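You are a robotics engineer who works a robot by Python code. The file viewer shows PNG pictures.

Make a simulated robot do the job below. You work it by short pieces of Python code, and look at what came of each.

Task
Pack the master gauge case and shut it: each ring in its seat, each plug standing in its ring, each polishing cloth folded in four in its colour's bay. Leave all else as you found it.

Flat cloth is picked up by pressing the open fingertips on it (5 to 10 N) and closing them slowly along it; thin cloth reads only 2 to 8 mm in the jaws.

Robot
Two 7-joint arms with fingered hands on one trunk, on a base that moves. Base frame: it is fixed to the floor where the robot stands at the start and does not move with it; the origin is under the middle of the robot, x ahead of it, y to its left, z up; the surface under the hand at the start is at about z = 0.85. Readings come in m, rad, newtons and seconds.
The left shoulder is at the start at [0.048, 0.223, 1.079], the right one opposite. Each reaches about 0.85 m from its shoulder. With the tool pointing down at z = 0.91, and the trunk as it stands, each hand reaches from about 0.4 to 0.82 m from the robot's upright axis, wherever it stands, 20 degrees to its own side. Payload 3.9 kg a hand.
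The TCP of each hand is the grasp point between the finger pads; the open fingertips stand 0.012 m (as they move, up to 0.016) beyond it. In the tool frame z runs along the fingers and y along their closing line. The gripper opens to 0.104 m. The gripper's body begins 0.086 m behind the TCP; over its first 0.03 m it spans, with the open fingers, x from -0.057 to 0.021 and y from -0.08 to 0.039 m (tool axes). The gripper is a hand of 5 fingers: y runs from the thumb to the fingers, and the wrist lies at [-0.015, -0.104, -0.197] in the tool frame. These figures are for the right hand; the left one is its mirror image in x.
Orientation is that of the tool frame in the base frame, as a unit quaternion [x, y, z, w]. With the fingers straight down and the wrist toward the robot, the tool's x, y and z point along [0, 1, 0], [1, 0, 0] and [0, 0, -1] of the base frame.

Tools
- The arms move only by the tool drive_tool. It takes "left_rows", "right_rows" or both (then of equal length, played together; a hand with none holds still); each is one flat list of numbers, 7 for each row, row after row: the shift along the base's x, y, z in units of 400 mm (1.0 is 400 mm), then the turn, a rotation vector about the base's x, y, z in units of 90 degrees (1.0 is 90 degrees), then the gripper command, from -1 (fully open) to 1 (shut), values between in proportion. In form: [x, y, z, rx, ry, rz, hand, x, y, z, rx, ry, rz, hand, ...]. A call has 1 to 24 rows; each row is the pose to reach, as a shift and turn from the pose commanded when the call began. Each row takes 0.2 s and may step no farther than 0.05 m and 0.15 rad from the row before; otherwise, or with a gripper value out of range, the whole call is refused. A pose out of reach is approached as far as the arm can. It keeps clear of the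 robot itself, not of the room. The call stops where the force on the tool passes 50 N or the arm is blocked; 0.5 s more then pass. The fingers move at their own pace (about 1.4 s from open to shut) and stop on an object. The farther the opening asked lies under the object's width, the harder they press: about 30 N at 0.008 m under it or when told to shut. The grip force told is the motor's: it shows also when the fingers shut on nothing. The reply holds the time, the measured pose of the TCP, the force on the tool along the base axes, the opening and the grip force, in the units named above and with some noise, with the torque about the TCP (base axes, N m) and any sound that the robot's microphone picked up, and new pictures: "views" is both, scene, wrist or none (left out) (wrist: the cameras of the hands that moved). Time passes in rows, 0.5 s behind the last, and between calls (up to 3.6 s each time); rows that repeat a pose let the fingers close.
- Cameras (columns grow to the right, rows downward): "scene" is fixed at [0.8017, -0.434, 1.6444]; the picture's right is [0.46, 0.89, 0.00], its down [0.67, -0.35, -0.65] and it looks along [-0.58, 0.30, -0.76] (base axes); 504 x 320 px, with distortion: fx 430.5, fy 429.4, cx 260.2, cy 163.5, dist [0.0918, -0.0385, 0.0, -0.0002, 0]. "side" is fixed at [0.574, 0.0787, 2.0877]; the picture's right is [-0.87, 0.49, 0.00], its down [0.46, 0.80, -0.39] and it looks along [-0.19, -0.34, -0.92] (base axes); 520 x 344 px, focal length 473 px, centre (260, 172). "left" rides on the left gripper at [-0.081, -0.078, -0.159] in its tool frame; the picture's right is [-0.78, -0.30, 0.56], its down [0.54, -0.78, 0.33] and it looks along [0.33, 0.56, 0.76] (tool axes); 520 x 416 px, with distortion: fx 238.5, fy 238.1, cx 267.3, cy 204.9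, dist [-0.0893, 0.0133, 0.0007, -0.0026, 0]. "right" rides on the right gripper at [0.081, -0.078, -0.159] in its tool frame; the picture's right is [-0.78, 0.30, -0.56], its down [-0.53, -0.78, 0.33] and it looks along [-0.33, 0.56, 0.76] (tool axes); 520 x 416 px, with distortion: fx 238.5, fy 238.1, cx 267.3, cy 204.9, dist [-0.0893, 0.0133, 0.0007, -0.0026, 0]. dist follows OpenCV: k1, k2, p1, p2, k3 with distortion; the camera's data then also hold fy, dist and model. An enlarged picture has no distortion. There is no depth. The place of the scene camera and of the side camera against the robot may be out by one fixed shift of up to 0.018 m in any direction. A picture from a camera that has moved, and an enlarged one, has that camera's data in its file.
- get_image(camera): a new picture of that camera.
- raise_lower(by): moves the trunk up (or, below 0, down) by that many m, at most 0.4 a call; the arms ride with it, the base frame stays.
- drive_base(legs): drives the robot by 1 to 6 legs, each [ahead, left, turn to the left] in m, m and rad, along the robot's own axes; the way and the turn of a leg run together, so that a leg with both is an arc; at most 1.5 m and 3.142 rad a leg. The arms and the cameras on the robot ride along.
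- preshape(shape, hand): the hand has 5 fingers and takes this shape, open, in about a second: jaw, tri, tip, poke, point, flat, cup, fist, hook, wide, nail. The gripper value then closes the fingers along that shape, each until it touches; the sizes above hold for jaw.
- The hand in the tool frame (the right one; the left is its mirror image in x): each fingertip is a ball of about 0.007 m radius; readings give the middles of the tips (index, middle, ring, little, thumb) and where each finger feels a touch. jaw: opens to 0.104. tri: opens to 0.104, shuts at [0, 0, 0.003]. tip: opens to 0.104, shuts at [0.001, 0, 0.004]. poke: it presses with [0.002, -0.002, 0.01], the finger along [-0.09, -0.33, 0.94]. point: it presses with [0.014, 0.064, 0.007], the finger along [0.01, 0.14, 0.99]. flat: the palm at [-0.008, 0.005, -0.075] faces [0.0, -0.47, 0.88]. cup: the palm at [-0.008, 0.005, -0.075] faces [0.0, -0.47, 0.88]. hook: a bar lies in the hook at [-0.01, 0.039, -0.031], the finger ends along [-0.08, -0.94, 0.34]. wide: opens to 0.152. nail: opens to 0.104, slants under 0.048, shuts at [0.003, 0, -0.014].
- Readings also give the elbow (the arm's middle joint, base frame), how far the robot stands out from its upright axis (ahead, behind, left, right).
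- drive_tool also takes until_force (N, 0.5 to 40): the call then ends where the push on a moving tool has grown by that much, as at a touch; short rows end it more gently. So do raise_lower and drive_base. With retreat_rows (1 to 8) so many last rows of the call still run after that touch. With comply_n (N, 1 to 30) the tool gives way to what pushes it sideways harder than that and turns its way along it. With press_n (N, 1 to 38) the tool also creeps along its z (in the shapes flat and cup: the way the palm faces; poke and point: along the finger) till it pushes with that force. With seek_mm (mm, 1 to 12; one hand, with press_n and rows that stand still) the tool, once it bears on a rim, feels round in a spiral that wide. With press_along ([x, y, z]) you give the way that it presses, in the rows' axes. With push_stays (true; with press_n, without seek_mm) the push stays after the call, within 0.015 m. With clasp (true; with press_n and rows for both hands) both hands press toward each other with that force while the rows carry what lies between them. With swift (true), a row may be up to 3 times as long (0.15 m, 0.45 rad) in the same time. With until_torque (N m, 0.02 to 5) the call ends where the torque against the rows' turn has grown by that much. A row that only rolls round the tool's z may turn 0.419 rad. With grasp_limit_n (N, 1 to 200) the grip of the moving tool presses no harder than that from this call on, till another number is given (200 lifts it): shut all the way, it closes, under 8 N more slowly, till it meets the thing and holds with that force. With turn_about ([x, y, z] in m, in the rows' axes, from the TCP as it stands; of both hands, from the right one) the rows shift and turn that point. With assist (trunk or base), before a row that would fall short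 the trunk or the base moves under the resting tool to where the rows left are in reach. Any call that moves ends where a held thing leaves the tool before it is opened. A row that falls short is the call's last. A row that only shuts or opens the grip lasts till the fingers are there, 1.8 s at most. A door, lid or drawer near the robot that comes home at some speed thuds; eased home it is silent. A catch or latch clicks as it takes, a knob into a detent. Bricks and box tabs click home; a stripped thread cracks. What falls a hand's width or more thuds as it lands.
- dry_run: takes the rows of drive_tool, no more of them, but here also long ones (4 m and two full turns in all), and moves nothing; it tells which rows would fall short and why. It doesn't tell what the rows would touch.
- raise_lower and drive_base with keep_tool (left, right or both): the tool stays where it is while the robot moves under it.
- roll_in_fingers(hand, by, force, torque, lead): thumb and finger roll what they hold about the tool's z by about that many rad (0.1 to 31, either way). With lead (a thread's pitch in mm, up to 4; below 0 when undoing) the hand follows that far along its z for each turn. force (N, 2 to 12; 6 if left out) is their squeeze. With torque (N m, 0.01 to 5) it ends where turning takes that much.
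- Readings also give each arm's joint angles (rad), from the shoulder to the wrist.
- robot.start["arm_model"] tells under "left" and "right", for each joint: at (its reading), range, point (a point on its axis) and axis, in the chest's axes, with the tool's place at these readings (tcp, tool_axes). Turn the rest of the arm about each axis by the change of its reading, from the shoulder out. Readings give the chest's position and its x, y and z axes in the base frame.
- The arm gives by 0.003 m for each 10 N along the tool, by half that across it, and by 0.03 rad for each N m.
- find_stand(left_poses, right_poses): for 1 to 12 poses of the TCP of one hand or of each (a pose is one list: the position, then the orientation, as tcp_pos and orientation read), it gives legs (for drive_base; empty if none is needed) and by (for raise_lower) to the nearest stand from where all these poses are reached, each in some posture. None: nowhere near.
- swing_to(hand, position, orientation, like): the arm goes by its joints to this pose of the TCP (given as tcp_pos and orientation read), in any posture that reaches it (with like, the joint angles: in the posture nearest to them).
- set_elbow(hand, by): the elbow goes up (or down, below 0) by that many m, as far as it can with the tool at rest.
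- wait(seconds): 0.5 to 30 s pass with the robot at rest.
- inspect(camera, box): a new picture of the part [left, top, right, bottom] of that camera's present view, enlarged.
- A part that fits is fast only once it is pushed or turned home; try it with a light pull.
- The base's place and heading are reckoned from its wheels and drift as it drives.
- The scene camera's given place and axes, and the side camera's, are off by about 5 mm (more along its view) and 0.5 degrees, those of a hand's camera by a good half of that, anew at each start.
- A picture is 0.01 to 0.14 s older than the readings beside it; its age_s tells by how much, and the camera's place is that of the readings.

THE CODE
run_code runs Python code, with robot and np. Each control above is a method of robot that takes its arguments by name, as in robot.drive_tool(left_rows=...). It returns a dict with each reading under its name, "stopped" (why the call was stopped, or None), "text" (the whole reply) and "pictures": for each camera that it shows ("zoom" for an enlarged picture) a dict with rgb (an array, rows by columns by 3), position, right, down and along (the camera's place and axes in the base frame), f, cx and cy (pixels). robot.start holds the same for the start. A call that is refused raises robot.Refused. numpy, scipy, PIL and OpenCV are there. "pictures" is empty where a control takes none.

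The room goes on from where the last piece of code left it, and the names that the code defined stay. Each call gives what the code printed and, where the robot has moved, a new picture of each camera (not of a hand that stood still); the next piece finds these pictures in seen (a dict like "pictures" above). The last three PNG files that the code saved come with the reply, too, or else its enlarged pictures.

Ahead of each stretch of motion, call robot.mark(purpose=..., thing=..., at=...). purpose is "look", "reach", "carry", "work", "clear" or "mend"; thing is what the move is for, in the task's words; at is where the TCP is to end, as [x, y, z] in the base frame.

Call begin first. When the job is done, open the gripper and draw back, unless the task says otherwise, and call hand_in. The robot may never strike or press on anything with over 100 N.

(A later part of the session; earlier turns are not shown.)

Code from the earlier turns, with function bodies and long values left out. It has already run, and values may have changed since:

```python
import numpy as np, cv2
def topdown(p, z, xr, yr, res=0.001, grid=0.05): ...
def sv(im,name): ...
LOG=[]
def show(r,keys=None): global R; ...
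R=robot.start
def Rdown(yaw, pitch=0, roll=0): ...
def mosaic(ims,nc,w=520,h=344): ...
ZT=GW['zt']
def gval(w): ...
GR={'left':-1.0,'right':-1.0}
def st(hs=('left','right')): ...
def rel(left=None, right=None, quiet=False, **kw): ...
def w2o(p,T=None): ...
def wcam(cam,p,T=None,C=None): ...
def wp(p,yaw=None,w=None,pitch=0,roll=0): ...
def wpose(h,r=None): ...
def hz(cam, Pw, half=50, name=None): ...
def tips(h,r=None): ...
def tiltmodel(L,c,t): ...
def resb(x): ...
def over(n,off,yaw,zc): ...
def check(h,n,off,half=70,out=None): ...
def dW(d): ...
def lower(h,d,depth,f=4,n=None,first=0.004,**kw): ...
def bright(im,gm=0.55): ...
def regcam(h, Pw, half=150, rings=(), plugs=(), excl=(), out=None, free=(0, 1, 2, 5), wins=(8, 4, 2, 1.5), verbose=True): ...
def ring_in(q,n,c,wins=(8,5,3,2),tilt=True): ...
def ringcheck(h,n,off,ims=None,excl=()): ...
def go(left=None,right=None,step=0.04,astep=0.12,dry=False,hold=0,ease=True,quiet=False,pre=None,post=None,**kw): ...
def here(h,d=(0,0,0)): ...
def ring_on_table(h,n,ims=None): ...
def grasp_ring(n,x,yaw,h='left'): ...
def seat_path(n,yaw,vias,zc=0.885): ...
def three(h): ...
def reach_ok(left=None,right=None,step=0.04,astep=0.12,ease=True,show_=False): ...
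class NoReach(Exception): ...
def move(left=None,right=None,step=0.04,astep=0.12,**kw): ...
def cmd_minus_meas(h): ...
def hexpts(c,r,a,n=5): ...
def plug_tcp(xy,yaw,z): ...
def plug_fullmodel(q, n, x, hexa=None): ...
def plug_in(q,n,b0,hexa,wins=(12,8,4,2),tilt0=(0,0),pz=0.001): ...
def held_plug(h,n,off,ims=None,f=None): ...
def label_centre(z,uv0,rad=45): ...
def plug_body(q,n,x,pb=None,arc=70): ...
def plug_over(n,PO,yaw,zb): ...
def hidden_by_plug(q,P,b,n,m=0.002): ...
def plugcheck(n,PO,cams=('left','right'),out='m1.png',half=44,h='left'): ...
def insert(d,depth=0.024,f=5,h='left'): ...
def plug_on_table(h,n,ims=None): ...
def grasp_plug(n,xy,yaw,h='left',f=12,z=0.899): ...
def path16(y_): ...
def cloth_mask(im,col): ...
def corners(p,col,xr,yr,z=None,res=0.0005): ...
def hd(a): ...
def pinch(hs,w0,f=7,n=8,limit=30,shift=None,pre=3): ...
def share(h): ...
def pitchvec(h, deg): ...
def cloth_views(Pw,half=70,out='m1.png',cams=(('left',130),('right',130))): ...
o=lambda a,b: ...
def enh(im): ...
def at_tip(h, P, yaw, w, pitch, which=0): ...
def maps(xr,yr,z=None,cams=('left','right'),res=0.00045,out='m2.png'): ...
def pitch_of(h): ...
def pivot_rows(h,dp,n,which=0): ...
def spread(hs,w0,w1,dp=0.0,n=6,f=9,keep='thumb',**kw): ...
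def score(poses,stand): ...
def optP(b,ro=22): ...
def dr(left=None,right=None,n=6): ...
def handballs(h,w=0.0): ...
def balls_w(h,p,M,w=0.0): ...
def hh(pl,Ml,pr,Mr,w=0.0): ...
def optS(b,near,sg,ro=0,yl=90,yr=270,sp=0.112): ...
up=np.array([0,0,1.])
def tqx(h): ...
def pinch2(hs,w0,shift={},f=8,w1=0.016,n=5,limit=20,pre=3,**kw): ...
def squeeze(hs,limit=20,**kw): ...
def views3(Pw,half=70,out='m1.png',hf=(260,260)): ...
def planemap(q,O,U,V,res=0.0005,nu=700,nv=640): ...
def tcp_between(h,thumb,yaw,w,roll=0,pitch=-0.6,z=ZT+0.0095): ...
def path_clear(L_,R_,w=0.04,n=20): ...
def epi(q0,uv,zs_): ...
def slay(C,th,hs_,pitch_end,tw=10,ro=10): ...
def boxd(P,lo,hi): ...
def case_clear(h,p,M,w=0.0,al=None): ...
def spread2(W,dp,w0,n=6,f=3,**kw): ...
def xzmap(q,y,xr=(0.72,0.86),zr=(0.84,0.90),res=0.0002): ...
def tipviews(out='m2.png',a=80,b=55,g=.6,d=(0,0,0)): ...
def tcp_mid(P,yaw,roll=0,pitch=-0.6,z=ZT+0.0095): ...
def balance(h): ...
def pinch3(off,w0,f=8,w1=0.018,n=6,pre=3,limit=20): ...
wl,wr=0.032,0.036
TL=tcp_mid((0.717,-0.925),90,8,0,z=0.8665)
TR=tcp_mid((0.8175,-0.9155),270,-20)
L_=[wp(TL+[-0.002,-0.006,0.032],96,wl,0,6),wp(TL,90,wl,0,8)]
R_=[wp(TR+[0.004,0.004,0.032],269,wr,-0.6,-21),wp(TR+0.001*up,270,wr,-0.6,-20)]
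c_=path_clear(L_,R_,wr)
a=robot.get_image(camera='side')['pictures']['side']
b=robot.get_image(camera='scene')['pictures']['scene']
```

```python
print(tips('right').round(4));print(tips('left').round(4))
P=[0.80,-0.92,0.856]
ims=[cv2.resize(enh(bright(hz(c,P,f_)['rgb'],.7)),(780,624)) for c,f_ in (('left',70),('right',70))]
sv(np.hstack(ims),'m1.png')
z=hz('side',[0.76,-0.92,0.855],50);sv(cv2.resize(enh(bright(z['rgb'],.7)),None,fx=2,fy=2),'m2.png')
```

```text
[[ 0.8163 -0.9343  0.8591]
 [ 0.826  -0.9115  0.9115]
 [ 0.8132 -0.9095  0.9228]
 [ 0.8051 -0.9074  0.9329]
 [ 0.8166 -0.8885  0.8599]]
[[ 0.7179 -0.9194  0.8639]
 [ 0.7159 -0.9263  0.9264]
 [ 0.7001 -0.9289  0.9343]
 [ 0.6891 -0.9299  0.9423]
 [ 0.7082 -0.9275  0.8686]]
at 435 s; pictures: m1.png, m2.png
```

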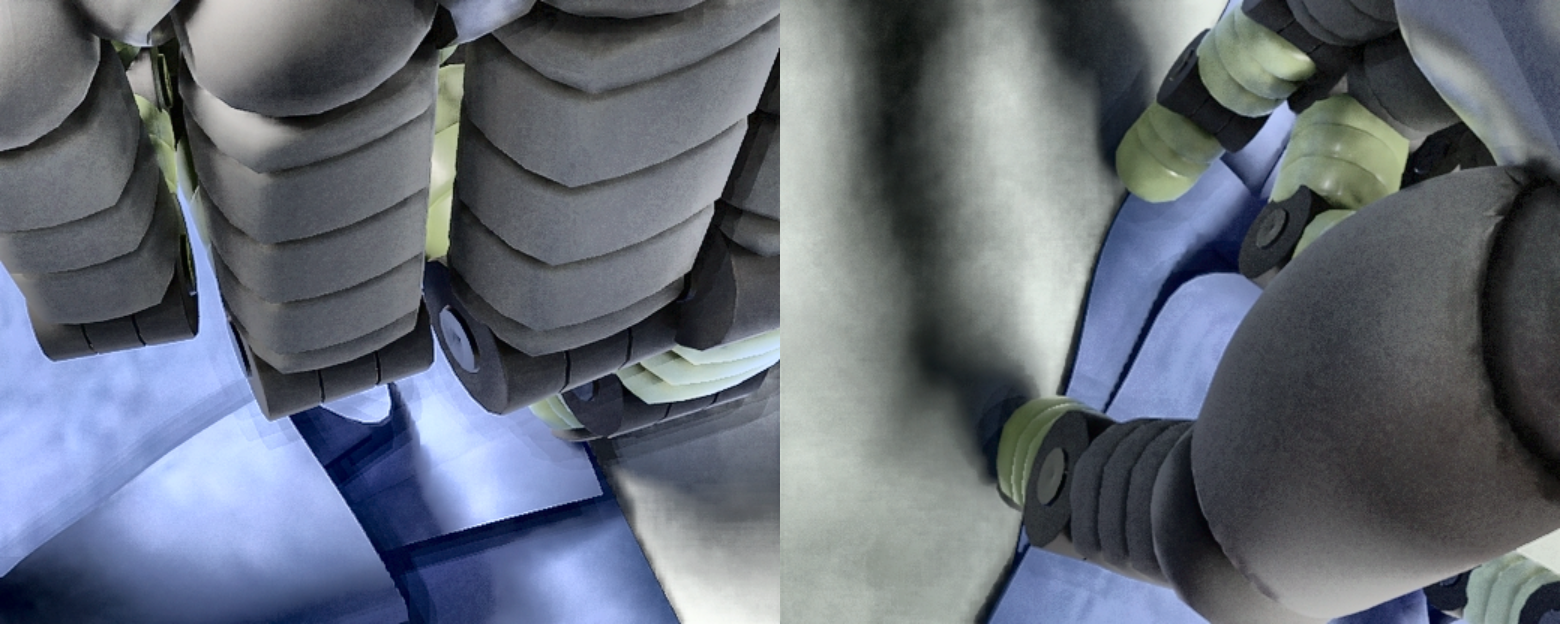

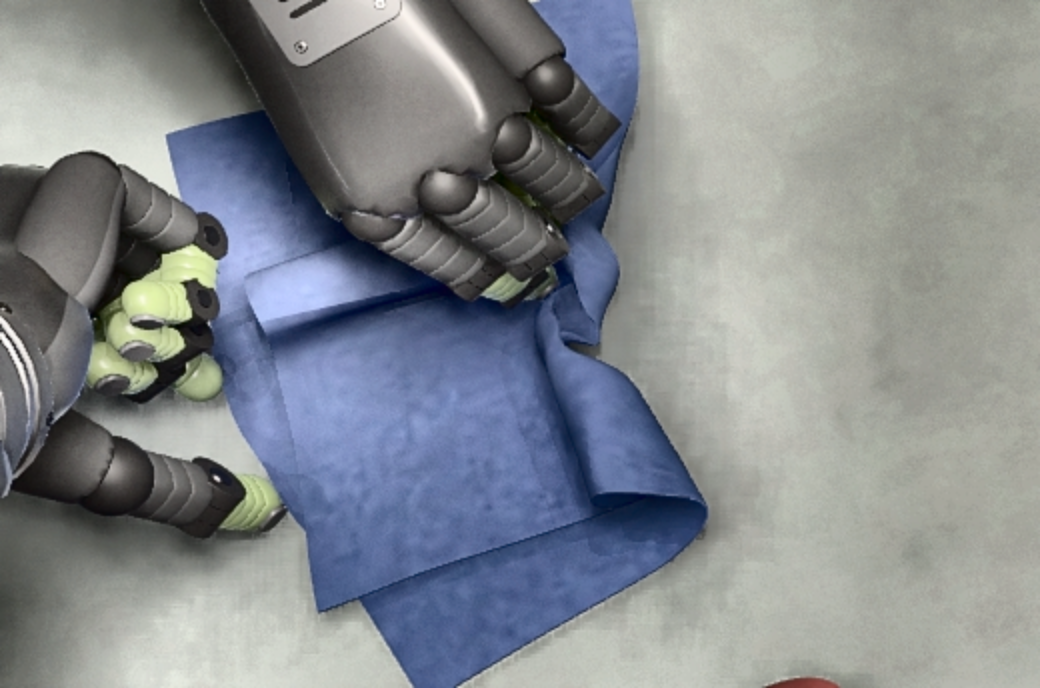

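```python
zs=wcam('side',hz('side',[0.76,-0.92,0.855],55))
zl=wcam('left',hz('left',[0.79,-0.96,0.855],130))
zr=wcam('right',hz('right',[0.80,-0.88,0.855],130))
xr=(0.64,0.86);yr=(-1.07,-0.78)
def mk(q,z=ZT+0.003,xr=xr,yr=yr,res=0.00056,pts=()):
    im=np.ascontiguousarray(enh(topdown(q,z,xr,yr,res,None)));ov=im.copy()
    for x in np.arange(np.ceil(xr[0]/.02)*.02,xr[1],.02):
        r=int(round((xr[1]-x)/res));cv2.line(ov,(0,r),(im.shape[1],r),(255,255,255),1)
    for y in np.arange(np.ceil(yr[0]/.02)*.02,yr[1],.02):
        c=int(round((yr[1]-y)/res));cv2.line(ov,(c,0),(c,im.shape[0]),(255,255,255),1)
    im=cv2.addWeighted(im,.8,ov,.2,0)
    for x in np.arange(np.ceil(xr[0]/.02)*.02,xr[1],.02):
        cv2.putText(im,'%.2f'%x,(2,int(round((xr[1]-x)/res))+4),0,0.38,(255,255,0),1)
    for y in np.arange(np.ceil(yr[0]/.04)*.04,yr[1],.04):
        cv2.putText(im,'%.2f'%y,(int(round((yr[1]-y)/res))-22,12),0,0.38,(255,255,0),1)
    for p in pts: cv2.circle(im,(int(round((yr[1]-p[1])/res)),int(round((xr[1]-p[0])/res))),int(.007/res),(255,0,0),1)
    return im
T_=list(tips('right')[[0,4]])+list(tips('left')[[0,4]])
sv(np.hstack([mk(q,pts=T_) for q in (zs,zl,zr)]),'m1.png')
```

```text
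at 435 s; pictures: m1.png
```

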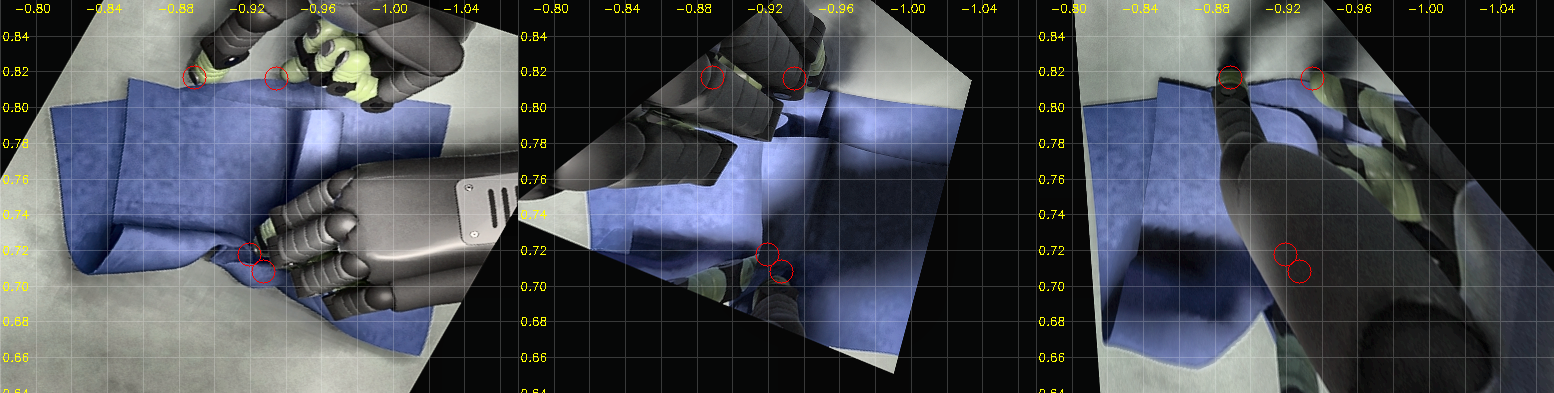

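```python
pl,Ml=wpose('left')
th=np.array([0.7995,-0.897]);ix=np.array([0.796,-0.970]);yaw=np.degrees(np.arctan2(*(ix-th)[::-1]))%360;w0=np.linalg.norm(ix-th)-0.0145
print(yaw,w0)
for ro in(-20,-25,-28,-32):
    p=tcp_mid((th+ix)/2,yaw,ro);pe=tcp_mid(th+(ix-th)*0.14,yaw,ro)
    print(ro,p.round(4),round(hh(pl,Ml,p,Rdown(yaw,-.6,ro),w0),4),round(hh(pl,Ml,pe,Rdown(yaw,-.6,ro),0.0),4),'now',round(hh(pl,Ml,*wpose('right'),0.03),4))
    for lr in (4,0):
        print('   left roll',lr,round(hh(pl,Rdown(90,-.6,lr),p,Rdown(yaw,-.6,ro),w0),4),round(hh(pl,Rdown(90,-.6,lr),pe,Rdown(yaw,-.6,ro),0),4))
```

```text
267.2550441061619 0.05858385594644
-20 [ 0.7989 -0.9336  0.8623] 0.0231 0.0233 now 0.0417
   left roll 4 0.0302 0.031
   left roll 0 0.0353 0.0368
-25 [ 0.7991 -0.9336  0.8622] 0.0311 0.0311 now 0.0417
   left roll 4 0.036 0.037
   left roll 0 0.0412 0.0415
-28 [ 0.7993 -0.9336  0.8621] 0.0347 0.0347 now 0.0417
   left roll 4 0.0375 0.0399
   left roll 0 0.0421 0.0444
-32 [ 0.7995 -0.9336  0.862 ] 0.0334 0.0383 now 0.0417
   left roll 4 0.0373 0.044
   left roll 0 0.0429 0.0486
at 435 s; pictures: none, as the robot has not moved
```

```python
th=np.array([0.7995,-0.894]);ix=np.array([0.796,-0.968]);yaw=np.degrees(np.arctan2(*(ix-th)[::-1]))%360;w0=np.linalg.norm(ix-th)-0.0145
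p=tcp_mid((th+ix)/2,yaw,-20)
robot.mark(purpose='mend',thing='blue polishing cloth',at=w2o(p).tolist())
GR['right']=gval(0.03)
a=here('right',(0.002,-0.003,0.012))
r=go(right=[wp(a,yaw,0.034,-.6,-20),wp(np.r_[a[0],p[1],a[2]+0.004],yaw,w0,-.6,-20),wp(p+[0.004,0,0.014],yaw,w0,-.6,-20),wp(p+[0,0,0.004],yaw,w0,-.6,-20)],step=0.008,hold=1,quiet=True)
print(tips('right')[[0,4]].round(4),R['right_contact_force'],R['right_gripper_width'])
zs=wcam('side',hz('side',[0.76,-0.92,0.855],55));zl=wcam('left',hz('left',[0.79,-0.96,0.855],130));zr=wcam('right',hz('right',[0.80,-0.90,0.855],130))
T_=list(tips('right')[[0,4]])+list(tips('left')[[0,4]])
sv(np.hstack([mk(q,pts=T_) for q in (zs,zl,zr)]),'m1.png')
sv(np.hstack([enh(bright(q['rgb'],.7)) for q in (zl,zr)]),'m2.png')
```

```text
[[ 0.796  -0.9666  0.8585]
 [ 0.7993 -0.8943  0.8613]] [0.3, 0.6, 0.8] 0.0573
at 437 s; pictures: scene, right, side, m1.png, m2.png
```

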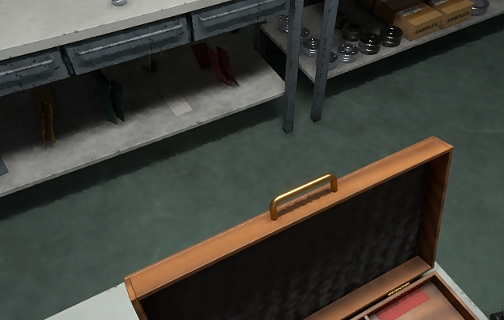

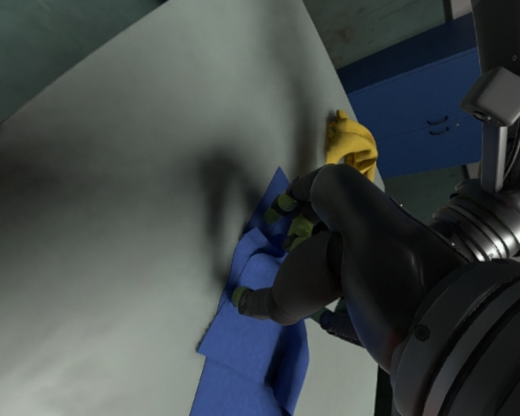

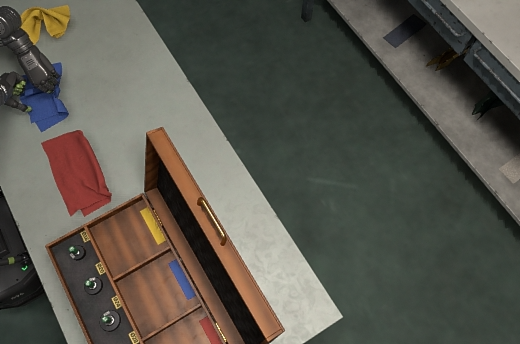

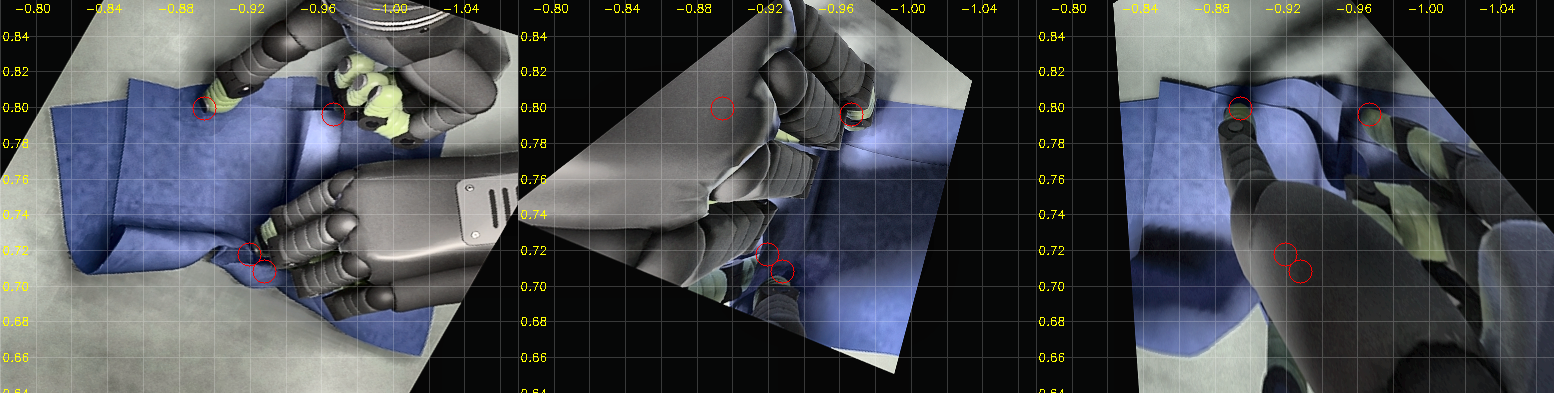

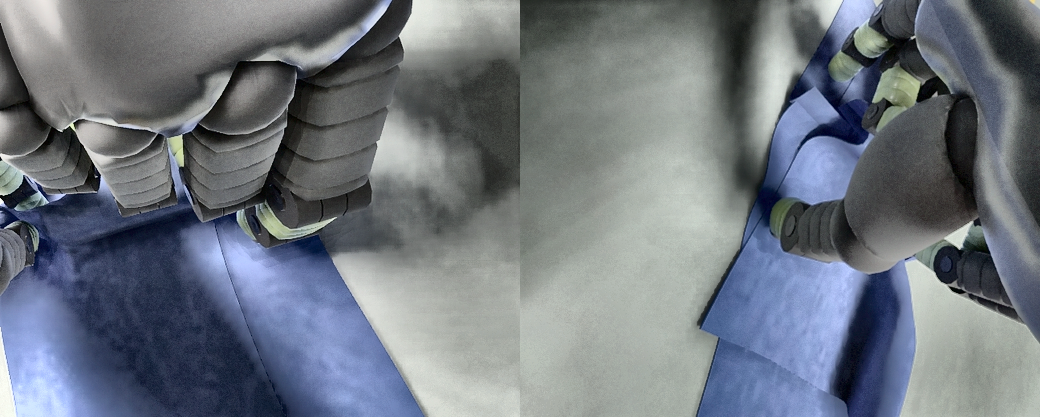

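```python
robot.mark(purpose='work',thing='blue polishing cloth',at=w2o(here('right',(0,0.02,-0.002))).tolist())
w0=0.0573;w1=0.022
u=-hd(yaw)
r=pinch2(['right'],w0,shift={'right':u*(w0-w1)/2},f=8,w1=w1,n=6,pre=3,press_along=[0,0,-1])
print(tips('right')[[0,4]].round(4))
zs=wcam('side',hz('side',[0.76,-0.92,0.855],55));zl=wcam('left',hz('left',[0.79,-0.96,0.855],130));zr=wcam('right',hz('right',[0.80,-0.90,0.855],130))
T_=list(tips('right')[[0,4]])+list(tips('left')[[0,4]])
sv(np.hstack([mk(q,pts=T_) for q in (zs,zl,zr)]),'m1.png')
sv(np.hstack([enh(bright(q['rgb'],.7)) for q in (zl,zr)]),'m2.png')
```

```text
right F tool [ -0.9  -1.2 -11.8] torque tool [-0.094  0.067 -0.04 ] tips z [0.8587 0.8606] [0.0013, 0.0151, 0.0035] [-0.0007, -0.0193, 0.0023] [[0.003, 0.0171, 0.012], None, None, None, [0.0027, -0.0223, 0.0122]]
right [ 0.8013 -0.9156  0.8625] -0.06 w 0.0206
[[ 0.8006 -0.9307  0.8587]
 [ 0.8007 -0.8962  0.8606]]
at 439 s; pictures: scene, right, side, m1.png, m2.png
```

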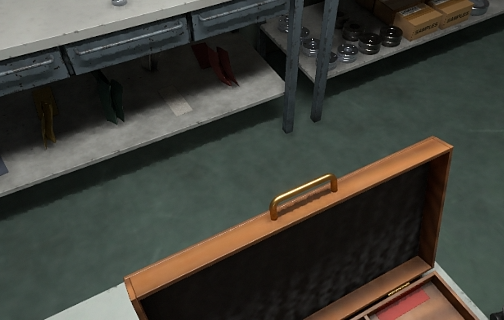

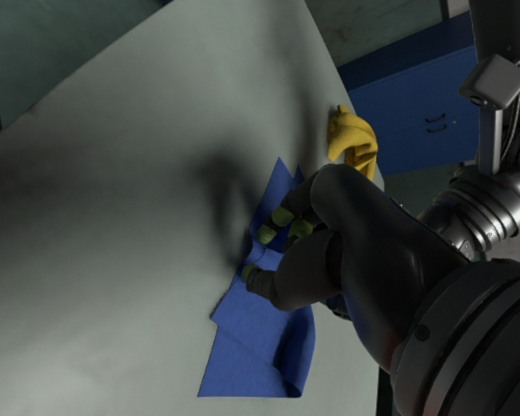

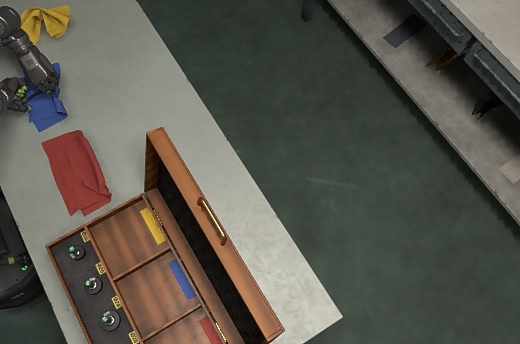

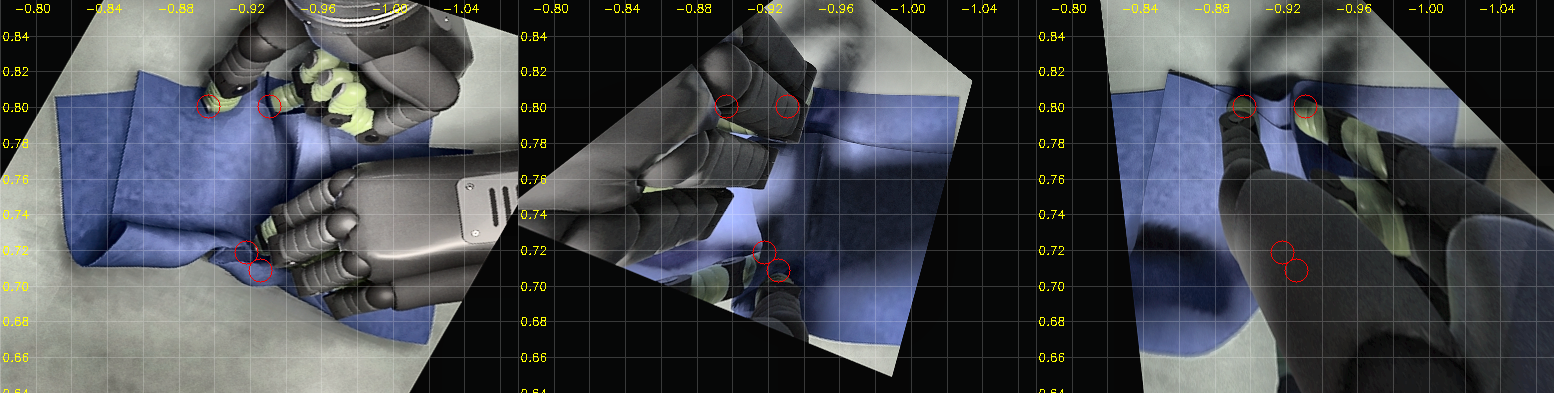

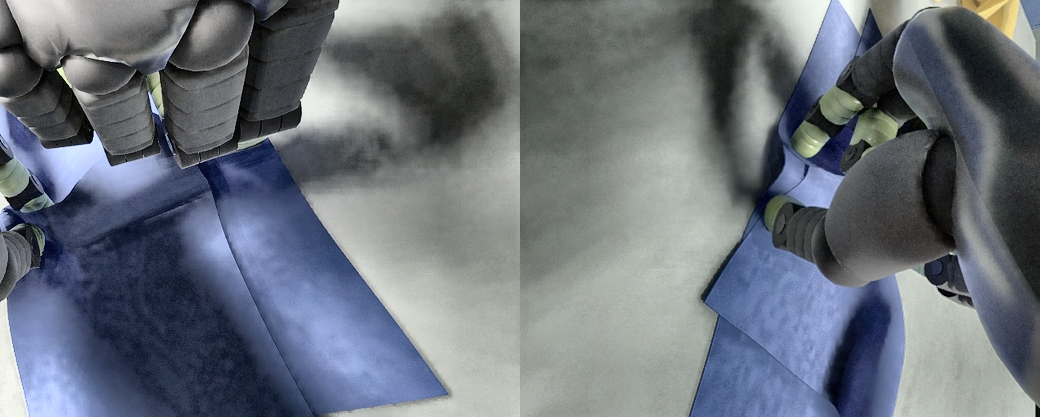

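```python
squeeze(['right'],press_along=[0,0,-1])
print(tips('right')[[0,4]].round(4))
sv(mosaic([enh(bright(hz('right',[0.80,-0.915,0.865],70)['rgb'],.7)),enh(bright(hz('side',[0.77,-0.92,0.86],45)['rgb'],.7))],2,h=416),'m1.png')
```

```text
right F tool [-1.2  1.4 -5.5] torque tool [-0.078  0.007  0.018] tips z [0.8576 0.8588] [0.0008, 0.0101, 0.0056] [0.0, -0.0103, 0.0046] [[0.0044, 0.0133, 0.0128], None, None, None, None]
right [ 0.7996 -0.9165  0.8631] w 0.0001 0.1
[[ 0.798  -0.9265  0.8576]
 [ 0.7985 -0.9061  0.8588]]
at 440 s; pictures: scene, right, side, m1.png
```

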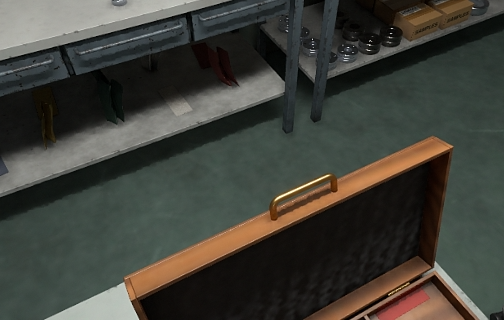

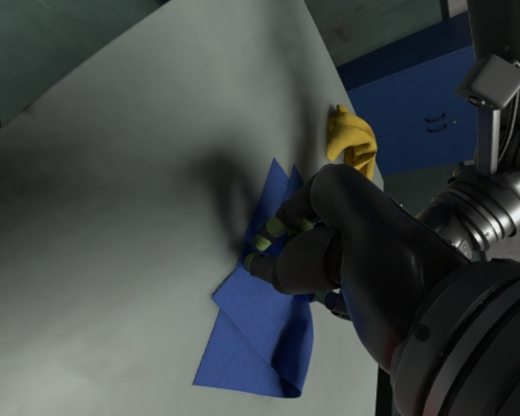

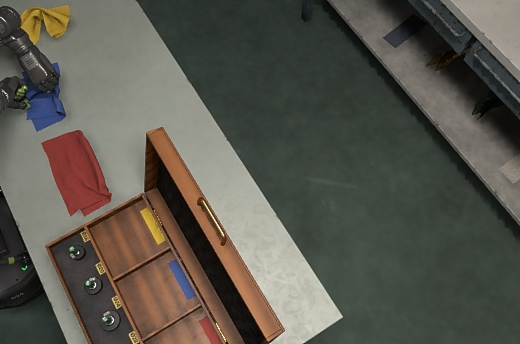

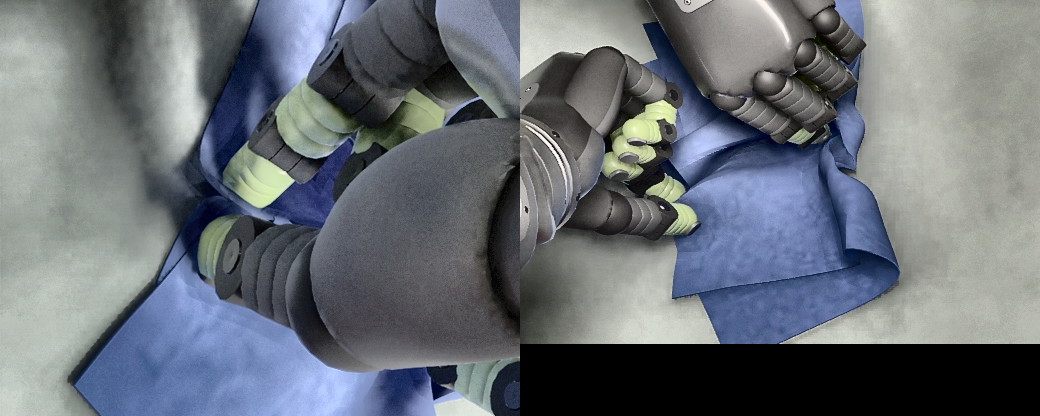

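```python
for i,l in list(enumerate(LOG))[-75:]:
    o=[]
    for h in('left','right'):
        ft=np.array(l[h+'_fingertips']);o.append('%s z%.3f w%.4f g%4.1f d%.4f dx%.4f'%(h[0],l[h+'_tcp_pos'][2],l[h+'_gripper_width'],l[h+'_grip_force'],np.linalg.norm(ft[0]-ft[4]),ft[0,0]-ft[4,0]))
    print(i,'%.0f'%l['time'],' | '.join(o),(l['stopped'] or '')[:40])
```

```text
73 221 l z0.861 w0.0065 g20.2 d0.0140 dx-0.0017 | r z0.861 w0.0097 g20.0 d0.0145 dx-0.0001 
74 226 l z0.923 w0.0044 g19.9 d0.0134 dx-0.0010 | r z0.925 w0.0073 g20.2 d0.0139 dx0.0010 
75 233 l z0.870 w0.0044 g20.0 d0.0133 dx0.0002 | r z0.871 w0.0073 g19.3 d0.0139 dx0.0010 
76 235 l z0.930 w0.0410 g 0.1 d0.0565 dx0.0015 | r z0.930 w0.0404 g 0.1 d0.0573 dx-0.0004 
77 237 l z0.871 w0.0264 g 0.1 d0.0457 dx-0.0007 | r z0.871 w0.0305 g 0.0 d0.0437 dx-0.0008 
78 239 l z0.867 w0.0298 g 0.1 d0.0446 dx-0.0003 | r z0.867 w0.0305 g 0.0 d0.0437 dx-0.0008 
79 241 l z0.863 w0.0301 g 0.1 d0.0452 dx-0.0003 | r z0.863 w0.0300 g 0.0 d0.0443 dx0.0000 
80 243 l z0.862 w0.0412 g 6.2 d0.0462 dx0.0000 | r z0.861 w0.0362 g 8.4 d0.0297 dx-0.0003 
81 248 l z0.862 w0.0730 g 0.0 d0.0863 dx0.0007 | r z0.860 w0.0337 g 7.1 d0.0252 dx-0.0001 
82 251 l z0.938 w0.0596 g 0.0 d0.0754 dx-0.0002 | r z0.940 w0.0612 g 0.0 d0.0749 dx0.0003 
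83 253 l z0.865 w0.0316 g 0.1 d0.0474 dx-0.0011 | r z0.862 w0.0314 g 0.1 d0.0451 dx0.0004 
84 254 l z0.862 w0.0330 g 0.1 d0.0462 dx-0.0008 | r z0.862 w0.0346 g 9.8 d0.0456 dx0.0005 
85 260 l z0.861 w0.0050 g20.6 d0.0085 dx-0.0047 | r z0.861 w0.0110 g20.0 d0.0135 dx0.0015 
86 262 l z0.874 w0.0002 g10.8 d0.0124 dx-0.0026 | r z0.875 w0.0098 g20.2 d0.0138 dx0.0006 stopped in row 4 (left hand): the held t
87 265 l z0.864 w0.0412 g 0.2 d0.0557 dx-0.0013 | r z0.874 w0.0098 g20.1 d0.0138 dx0.0006 
88 268 l z0.860 w0.0169 g 2.2 d0.0187 dx-0.0013 | r z0.875 w0.0098 g19.7 d0.0148 dx0.0009 
89 270 l z0.861 w0.0104 g20.2 d0.0144 dx-0.0019 | r z0.875 w0.0098 g20.3 d0.0148 dx0.0009 
90 271 l z0.871 w0.0085 g19.7 d0.0141 dx-0.0032 | r z0.873 w0.0097 g19.7 d0.0139 dx0.0010 
91 275 l z0.871 w0.0084 g20.2 d0.0141 dx-0.0032 | r z0.888 w0.0405 g 0.1 d0.0547 dx-0.0004 
92 277 l z0.870 w0.0084 g20.2 d0.0141 dx-0.0032 | r z0.864 w0.0384 g 0.0 d0.0543 dx0.0005 
93 279 l z0.871 w0.0084 g20.0 d0.0141 dx-0.0032 | r z0.860 w0.0143 g 4.5 d0.0156 dx0.0013 
94 280 l z0.871 w0.0084 g20.0 d0.0141 dx-0.0032 | r z0.862 w0.0082 g19.7 d0.0136 dx0.0020 
95 284 l z1.125 w0.0084 g20.3 d0.0141 dx-0.0032 | r z1.123 w0.0066 g19.6 d0.0136 dx0.0020 
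96 289 l z0.876 w0.0084 g19.6 d0.0141 dx-0.0032 | r z0.878 w0.0065 g19.8 d0.0136 dx0.0020 
97 292 l z0.964 w0.0413 g 0.1 d0.0574 dx0.0004 | r z0.962 w0.0405 g 0.0 d0.0568 dx0.0003 
98 296 l z0.864 w0.0370 g 0.0 d0.0518 dx0.0009 | r z0.865 w0.0376 g 0.1 d0.0538 dx0.0011 
99 299 l z0.859 w0.0160 g 7.1 d0.0144 dx-0.0011 | r z0.860 w0.0156 g 4.9 d0.0152 dx0.0001 
100 301 l z0.861 w0.0074 g20.0 d0.0132 dx-0.0007 | r z0.861 w0.0090 g20.1 d0.0131 dx0.0018 
101 304 l z1.123 w0.0019 g20.2 d0.0129 dx-0.0034 | r z1.121 w0.0049 g 9.1 d0.0137 dx0.0024 
102 311 l z0.949 w0.0019 g19.9 d0.0129 dx-0.0034 | r z0.951 w0.0049 g 9.1 d0.0137 dx0.0024 
103 315 l z0.870 w0.0019 g19.8 d0.0129 dx-0.0034 | r z0.872 w0.0049 g 9.3 d0.0137 dx0.0024 
104 318 l z0.871 w0.0212 g 0.0 d0.0357 dx0.0000 | r z0.868 w0.0180 g 0.1 d0.0344 dx0.0003 
105 320 l z0.908 w0.0412 g 0.1 d0.0572 dx-0.0015 | r z0.906 w0.0376 g 0.0 d0.0580 dx-0.0002 
106 321 l z0.867 w0.0334 g 0.0 d0.0481 dx0.0004 | r z0.864 w0.0308 g 0.0 d0.0491 dx0.0004 
107 322 l z0.863 w0.0337 g 0.1 d0.0481 dx0.0004 | r z0.863 w0.0340 g 0.1 d0.0473 dx0.0006 
108 324 l z0.863 w0.0647 g11.5 d0.0773 dx0.0004 | r z0.863 w0.0427 g11.5 d0.0489 dx0.0006 
109 327 l z0.921 w0.0696 g 0.1 d0.0848 dx0.0010 | r z0.921 w0.0607 g 0.0 d0.0749 dx0.0012 
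110 328 l z0.864 w0.0256 g 0.1 d0.0334 dx-0.0009 | r z0.865 w0.0297 g 0.1 d0.0408 dx0.0003 
111 331 l z0.863 w0.0019 g20.0 d0.0089 dx-0.0049 | r z0.863 w0.0000 g20.1 d0.0153 dx0.0037 
112 333 l z0.881 w0.0272 g 0.1 d0.0448 dx0.0004 | r z0.875 w0.0000 g20.0 d0.0131 dx0.0026 
113 334 l z0.863 w0.0239 g 0.0 d0.0397 dx-0.0003 | r z0.877 w0.0000 g20.1 d0.0131 dx0.0026 
114 336 l z0.863 w0.0259 g 0.0 d0.0397 dx-0.0003 | r z0.877 w0.0000 g20.0 d0.0131 dx0.0026 
115 337 l z0.860 w0.0123 g 8.6 d0.0145 dx0.0005 | r z0.876 w0.0000 g19.8 d0.0131 dx0.0026 
116 338 l z0.860 w0.0077 g20.0 d0.0134 dx-0.0024 | r z0.876 w0.0000 g20.2 d0.0131 dx0.0026 
117 340 l z0.901 w0.0059 g 9.1 d0.0140 dx-0.0024 | r z0.904 w0.0000 g19.7 d0.0131 dx0.0026 
118 343 l z0.998 w0.0060 g 9.4 d0.0148 dx-0.0021 | r z1.001 w0.0000 g20.1 d0.0131 dx0.0026 
119 350 l z0.869 w0.0060 g 8.9 d0.0131 dx-0.0019 | r z0.869 w0.0000 g20.2 d0.0126 dx0.0014 
120 358 l z0.932 w0.0300 g 0.0 d0.0431 dx-0.0005 | r z0.930 w0.0270 g 0.0 d0.0430 dx-0.0004 
121 361 l z0.932 w0.0300 g 0.0 d0.0431 dx-0.0005 | r z0.928 w0.0270 g 0.0 d0.0430 dx-0.0004 
122 363 l z0.865 w0.0415 g 0.1 d0.0548 dx-0.0002 | r z0.865 w0.0396 g 0.1 d0.0544 dx-0.0003 
123 364 l z0.861 w0.0368 g 3.0 d0.0461 dx-0.0003 | r z0.862 w0.0406 g 0.0 d0.0544 dx-0.0003 
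124 367 l z0.860 w0.0149 g 3.7 d0.0158 dx-0.0004 | r z0.860 w0.0152 g 5.4 d0.0141 dx0.0010 
125 368 l z0.859 w0.0070 g19.7 d0.0138 dx-0.0003 | r z0.861 w0.0073 g19.6 d0.0146 dx-0.0003 
126 372 l z0.995 w0.0053 g20.3 d0.0118 dx-0.0008 | r z0.995 w0.0057 g20.2 d0.0125 dx0.0032 
127 379 l z0.881 w0.0037 g20.5 d0.0103 dx-0.0021 | r z0.880 w0.0056 g20.0 d0.0123 dx0.0052 
128 383 l z0.867 w0.0033 g19.8 d0.0115 dx-0.0015 | r z0.866 w0.0055 g19.2 d0.0123 dx0.0052 
129 385 l z1.008 w0.0029 g19.7 d0.0095 dx-0.0004 | r z1.007 w0.0051 g20.7 d0.0136 dx0.0050 
130 391 l z0.875 w0.0028 g19.8 d0.0095 dx-0.0004 | r z0.877 w0.0049 g20.3 d0.0127 dx0.0054 
131 393 l z0.872 w0.0154 g 0.0 d0.0316 dx-0.0009 | r z0.872 w0.0167 g 0.0 d0.0310 dx0.0025 
132 396 l z0.956 w0.0538 g 0.0 d0.0695 dx0.0002 | r z0.954 w0.0538 g 0.0 d0.0690 dx-0.0007 
133 398 l z0.864 w0.0000 g10.6 d0.0130 dx-0.0013 | r z0.866 w0.0598 g 0.2 d0.0739 dx-0.0002 
134 399 l z0.862 w0.0000 g20.1 d0.0096 dx-0.0075 | r z0.862 w0.0598 g 0.1 d0.0739 dx-0.0002 
135 403 l z0.861 w0.0000 g19.7 d0.0185 dx-0.0103 | r z0.862 w0.0616 g 0.0 d0.0752 dx-0.0008 
136 409 l z0.859 w0.0000 g20.0 d0.0208 dx-0.0107 | r z0.862 w0.0247 g 0.9 d0.0401 dx0.0004 
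137 413 l z0.859 w0.0000 g19.6 d0.0217 dx-0.0118 | r z0.910 w0.0524 g 0.0 d0.0688 dx0.0002 
138 419 l z0.924 w0.0545 g 0.0 d0.0698 dx0.0007 | r z0.910 w0.0527 g 0.1 d0.0688 dx0.0002 
139 420 l z0.865 w0.0550 g 0.0 d0.0698 dx0.0007 | r z0.868 w0.0527 g 0.2 d0.0688 dx0.0002 
140 425 l z0.862 w0.0166 g 0.1 d0.0247 dx0.0009 | r z0.862 w0.0137 g 1.2 d0.0179 dx0.0025 
141 429 l z0.931 w0.0322 g 0.1 d0.0476 dx0.0012 | r z0.925 w0.0397 g 0.1 d0.0547 dx-0.0001 
142 430 l z0.870 w0.0322 g 0.1 d0.0476 dx0.0012 | r z0.863 w0.0356 g 0.0 d0.0524 dx-0.0001 
143 433 l z0.868 w0.0047 g14.9 d0.0144 dx-0.0125 | r z0.863 w0.0356 g 0.1 d0.0524 dx-0.0001 
144 435 l z0.867 w0.0025 g14.8 d0.0134 dx-0.0102 | r z0.862 w0.0284 g 0.1 d0.0458 dx-0.0001 stopped in row 4 (right hand): the held 
145 437 l z0.867 w0.0025 g15.6 d0.0134 dx-0.0102 | r z0.864 w0.0573 g 0.1 d0.0724 dx0.0005 
146 439 l z0.867 w0.0024 g15.1 d0.0134 dx-0.0102 | r z0.863 w0.0206 g 0.1 d0.0345 dx0.0020 
147 440 l z0.867 w0.0024 g15.0 d0.0134 dx-0.0102 | r z0.863 w0.0001 g 0.1 d0.0204 dx0.0008
at 440 s; pictures: none, as the robot has not moved
```

```python
r=robot.get_image(camera='right');print({k:v for k,v in r.items() if k.startswith('right_') or k=='time'})
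print(r['text'][:1500])
```

```text
{}
taken
at 440 s; pictures: none, as the robot has not moved
```

```python
r=show(robot.wait(seconds=0.5))
for h in('left','right'):
    ft=np.array(R[h+'_fingertips']);print(h,R[h+'_gripper_width'],R[h+'_grip_force'],ft[0],ft[4],R.get(h+'_touch'),R[h+'_contact_force'])
sv(mosaic([enh(bright(hz('right',[0.80,-0.915,0.865],50)['rgb'],.7)),enh(bright(hz('side',[0.77,-0.92,0.86],45)['rgb'],.7))],2,h=416),'m1.png')
```

```text
left 0.0024 15.0 [-0.002   0.0053  0.0024] [ 0.0082 -0.0028 -0.0009] None [-0.3, 0.1, -0.2]
right 0.0001 19.7 [0.0008 0.0056 0.0049] [-0.0005 -0.0071  0.0039] None [-0.1, -1.2, 8.1]
at 441 s; pictures: scene, side, m1.png
```

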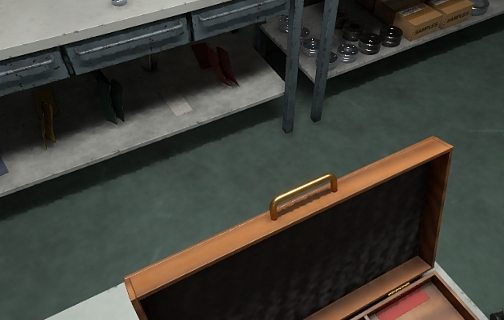

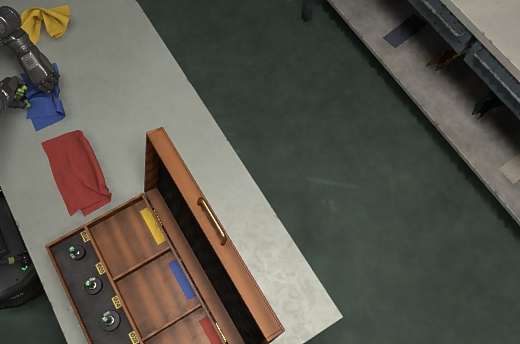

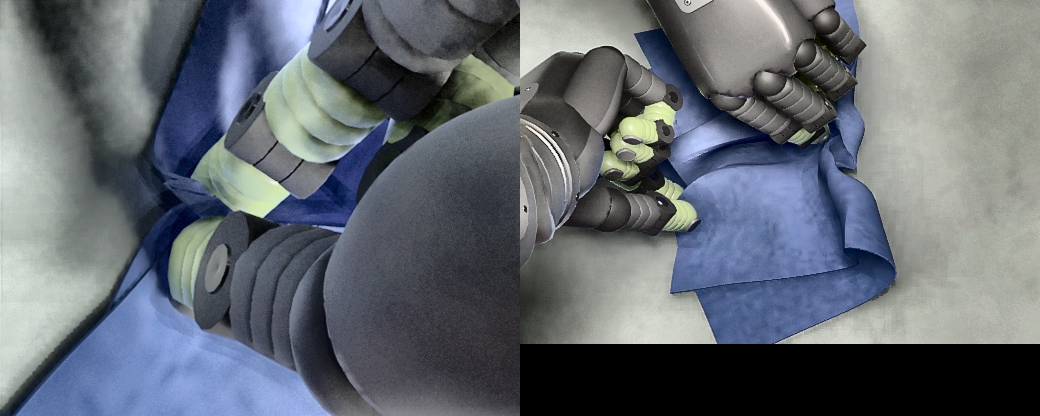

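```python
pl=here('left',(-0.006,0.003,0.04));pr=here('right',(0.008,0,0.045))
robot.mark(purpose='work',thing='blue polishing cloth',at=w2o(pr).tolist())
r=go(left=[wp(pl,90,None,-.6,8)],right=[wp(pr,268,None,-.6,-20)],step=0.008,quiet=True,grasp_limit_n=20)
for h in('left','right'):
    ft=np.array(R[h+'_fingertips']);print(h,here(h).round(4),R[h+'_gripper_width'],R[h+'_grip_force'],ft[0],ft[4],R[h+'_contact_force'])
views3([0.76,-0.92,0.88],half=50,out='m1.png',hf=(170,170))
```

```text
left [ 0.7131 -0.9211  0.9085] 0.0012 19.8 [-0.0034  0.004   0.0033] [ 0.0089 -0.0032 -0.0005] [5.8, 0.1, -0.1]
right [ 0.8048 -0.914   0.9058] 0.0001 20.0 [0.0008 0.0056 0.0049] [-0.0014 -0.007   0.0041] [-7.3, -0.5, 0.7]
at 443 s; pictures: scene, right, left, side, m1.png
```

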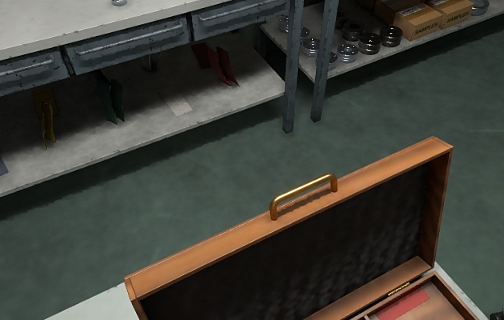

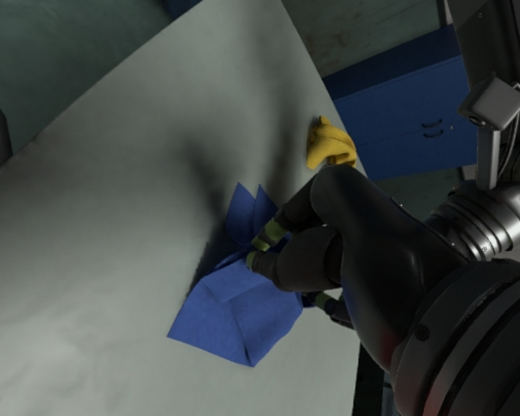

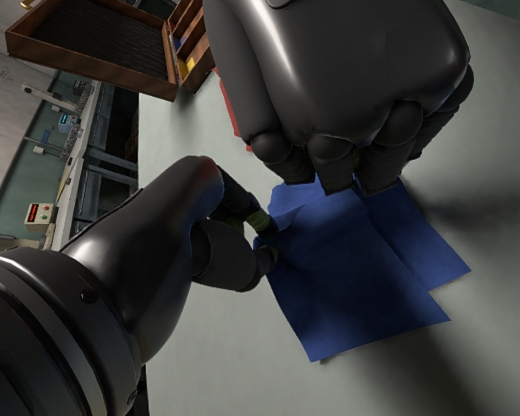

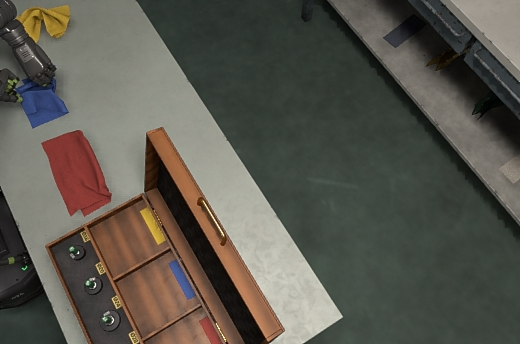

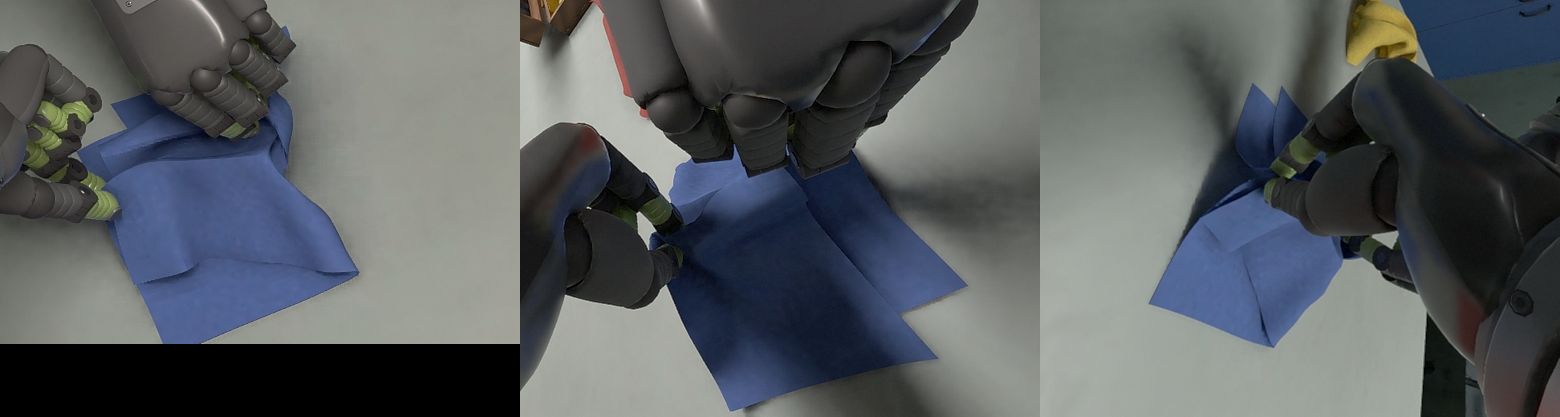

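```python
P=here('right',(0,0,-0.005))
sv(mosaic([cv2.resize(enh(bright(hz('right',P,60)['rgb'],.7)),(780,624)),cv2.resize(enh(bright(hz('side',P,36)['rgb'],.7)),(780,516))],2,w=780,h=624),'m1.png')
```

```text
at 443 s; pictures: m1.png
```

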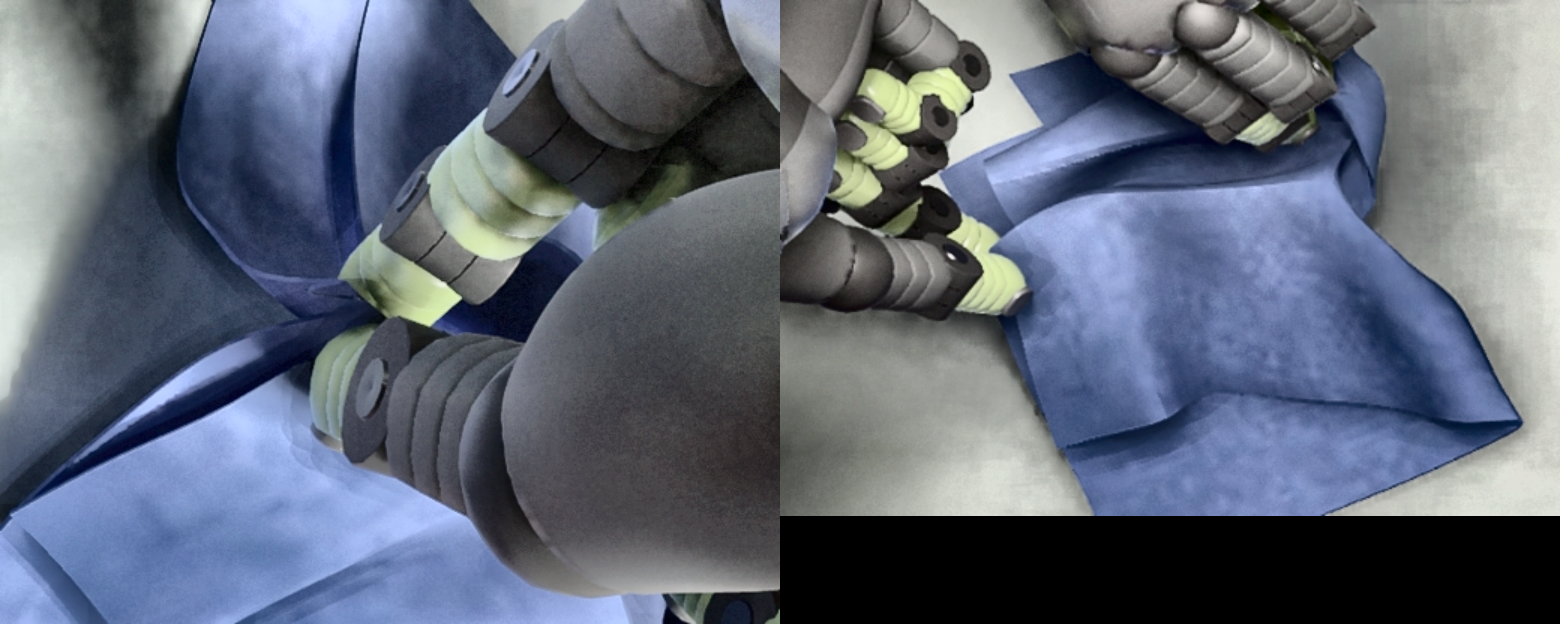

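```python
robot.mark(purpose='mend',thing='blue polishing cloth',at=w2o(here('right',(0.012,0,0))).tolist())
r=rel(right=[tuple(dW((0.003*k,0,0)))+(1.0,) for k in range(1,5)],grasp_limit_n=4,quiet=True)
for h in('left','right'):
    ft=np.array(R[h+'_fingertips']);print(h,here(h).round(4),R[h+'_gripper_width'],R[h+'_grip_force'],ft[0],ft[4],R[h+'_contact_force'])
views3([0.76,-0.92,0.88],half=50,out='m1.png',hf=(170,100))
```

```text
left [ 0.7135 -0.9207  0.9087] 0.0012 19.8 [-0.0034  0.004   0.0033] [ 0.0089 -0.0032 -0.0005] [8.2, 0.9, -0.3]
right [ 0.8169 -0.9129  0.9068] 0.0001 4.1 [0.0025 0.005  0.0042] [-0.0055 -0.0076  0.0032] [-7.4, -0.4, -0.4]
at 444 s; pictures: scene, right, side, m1.png
```

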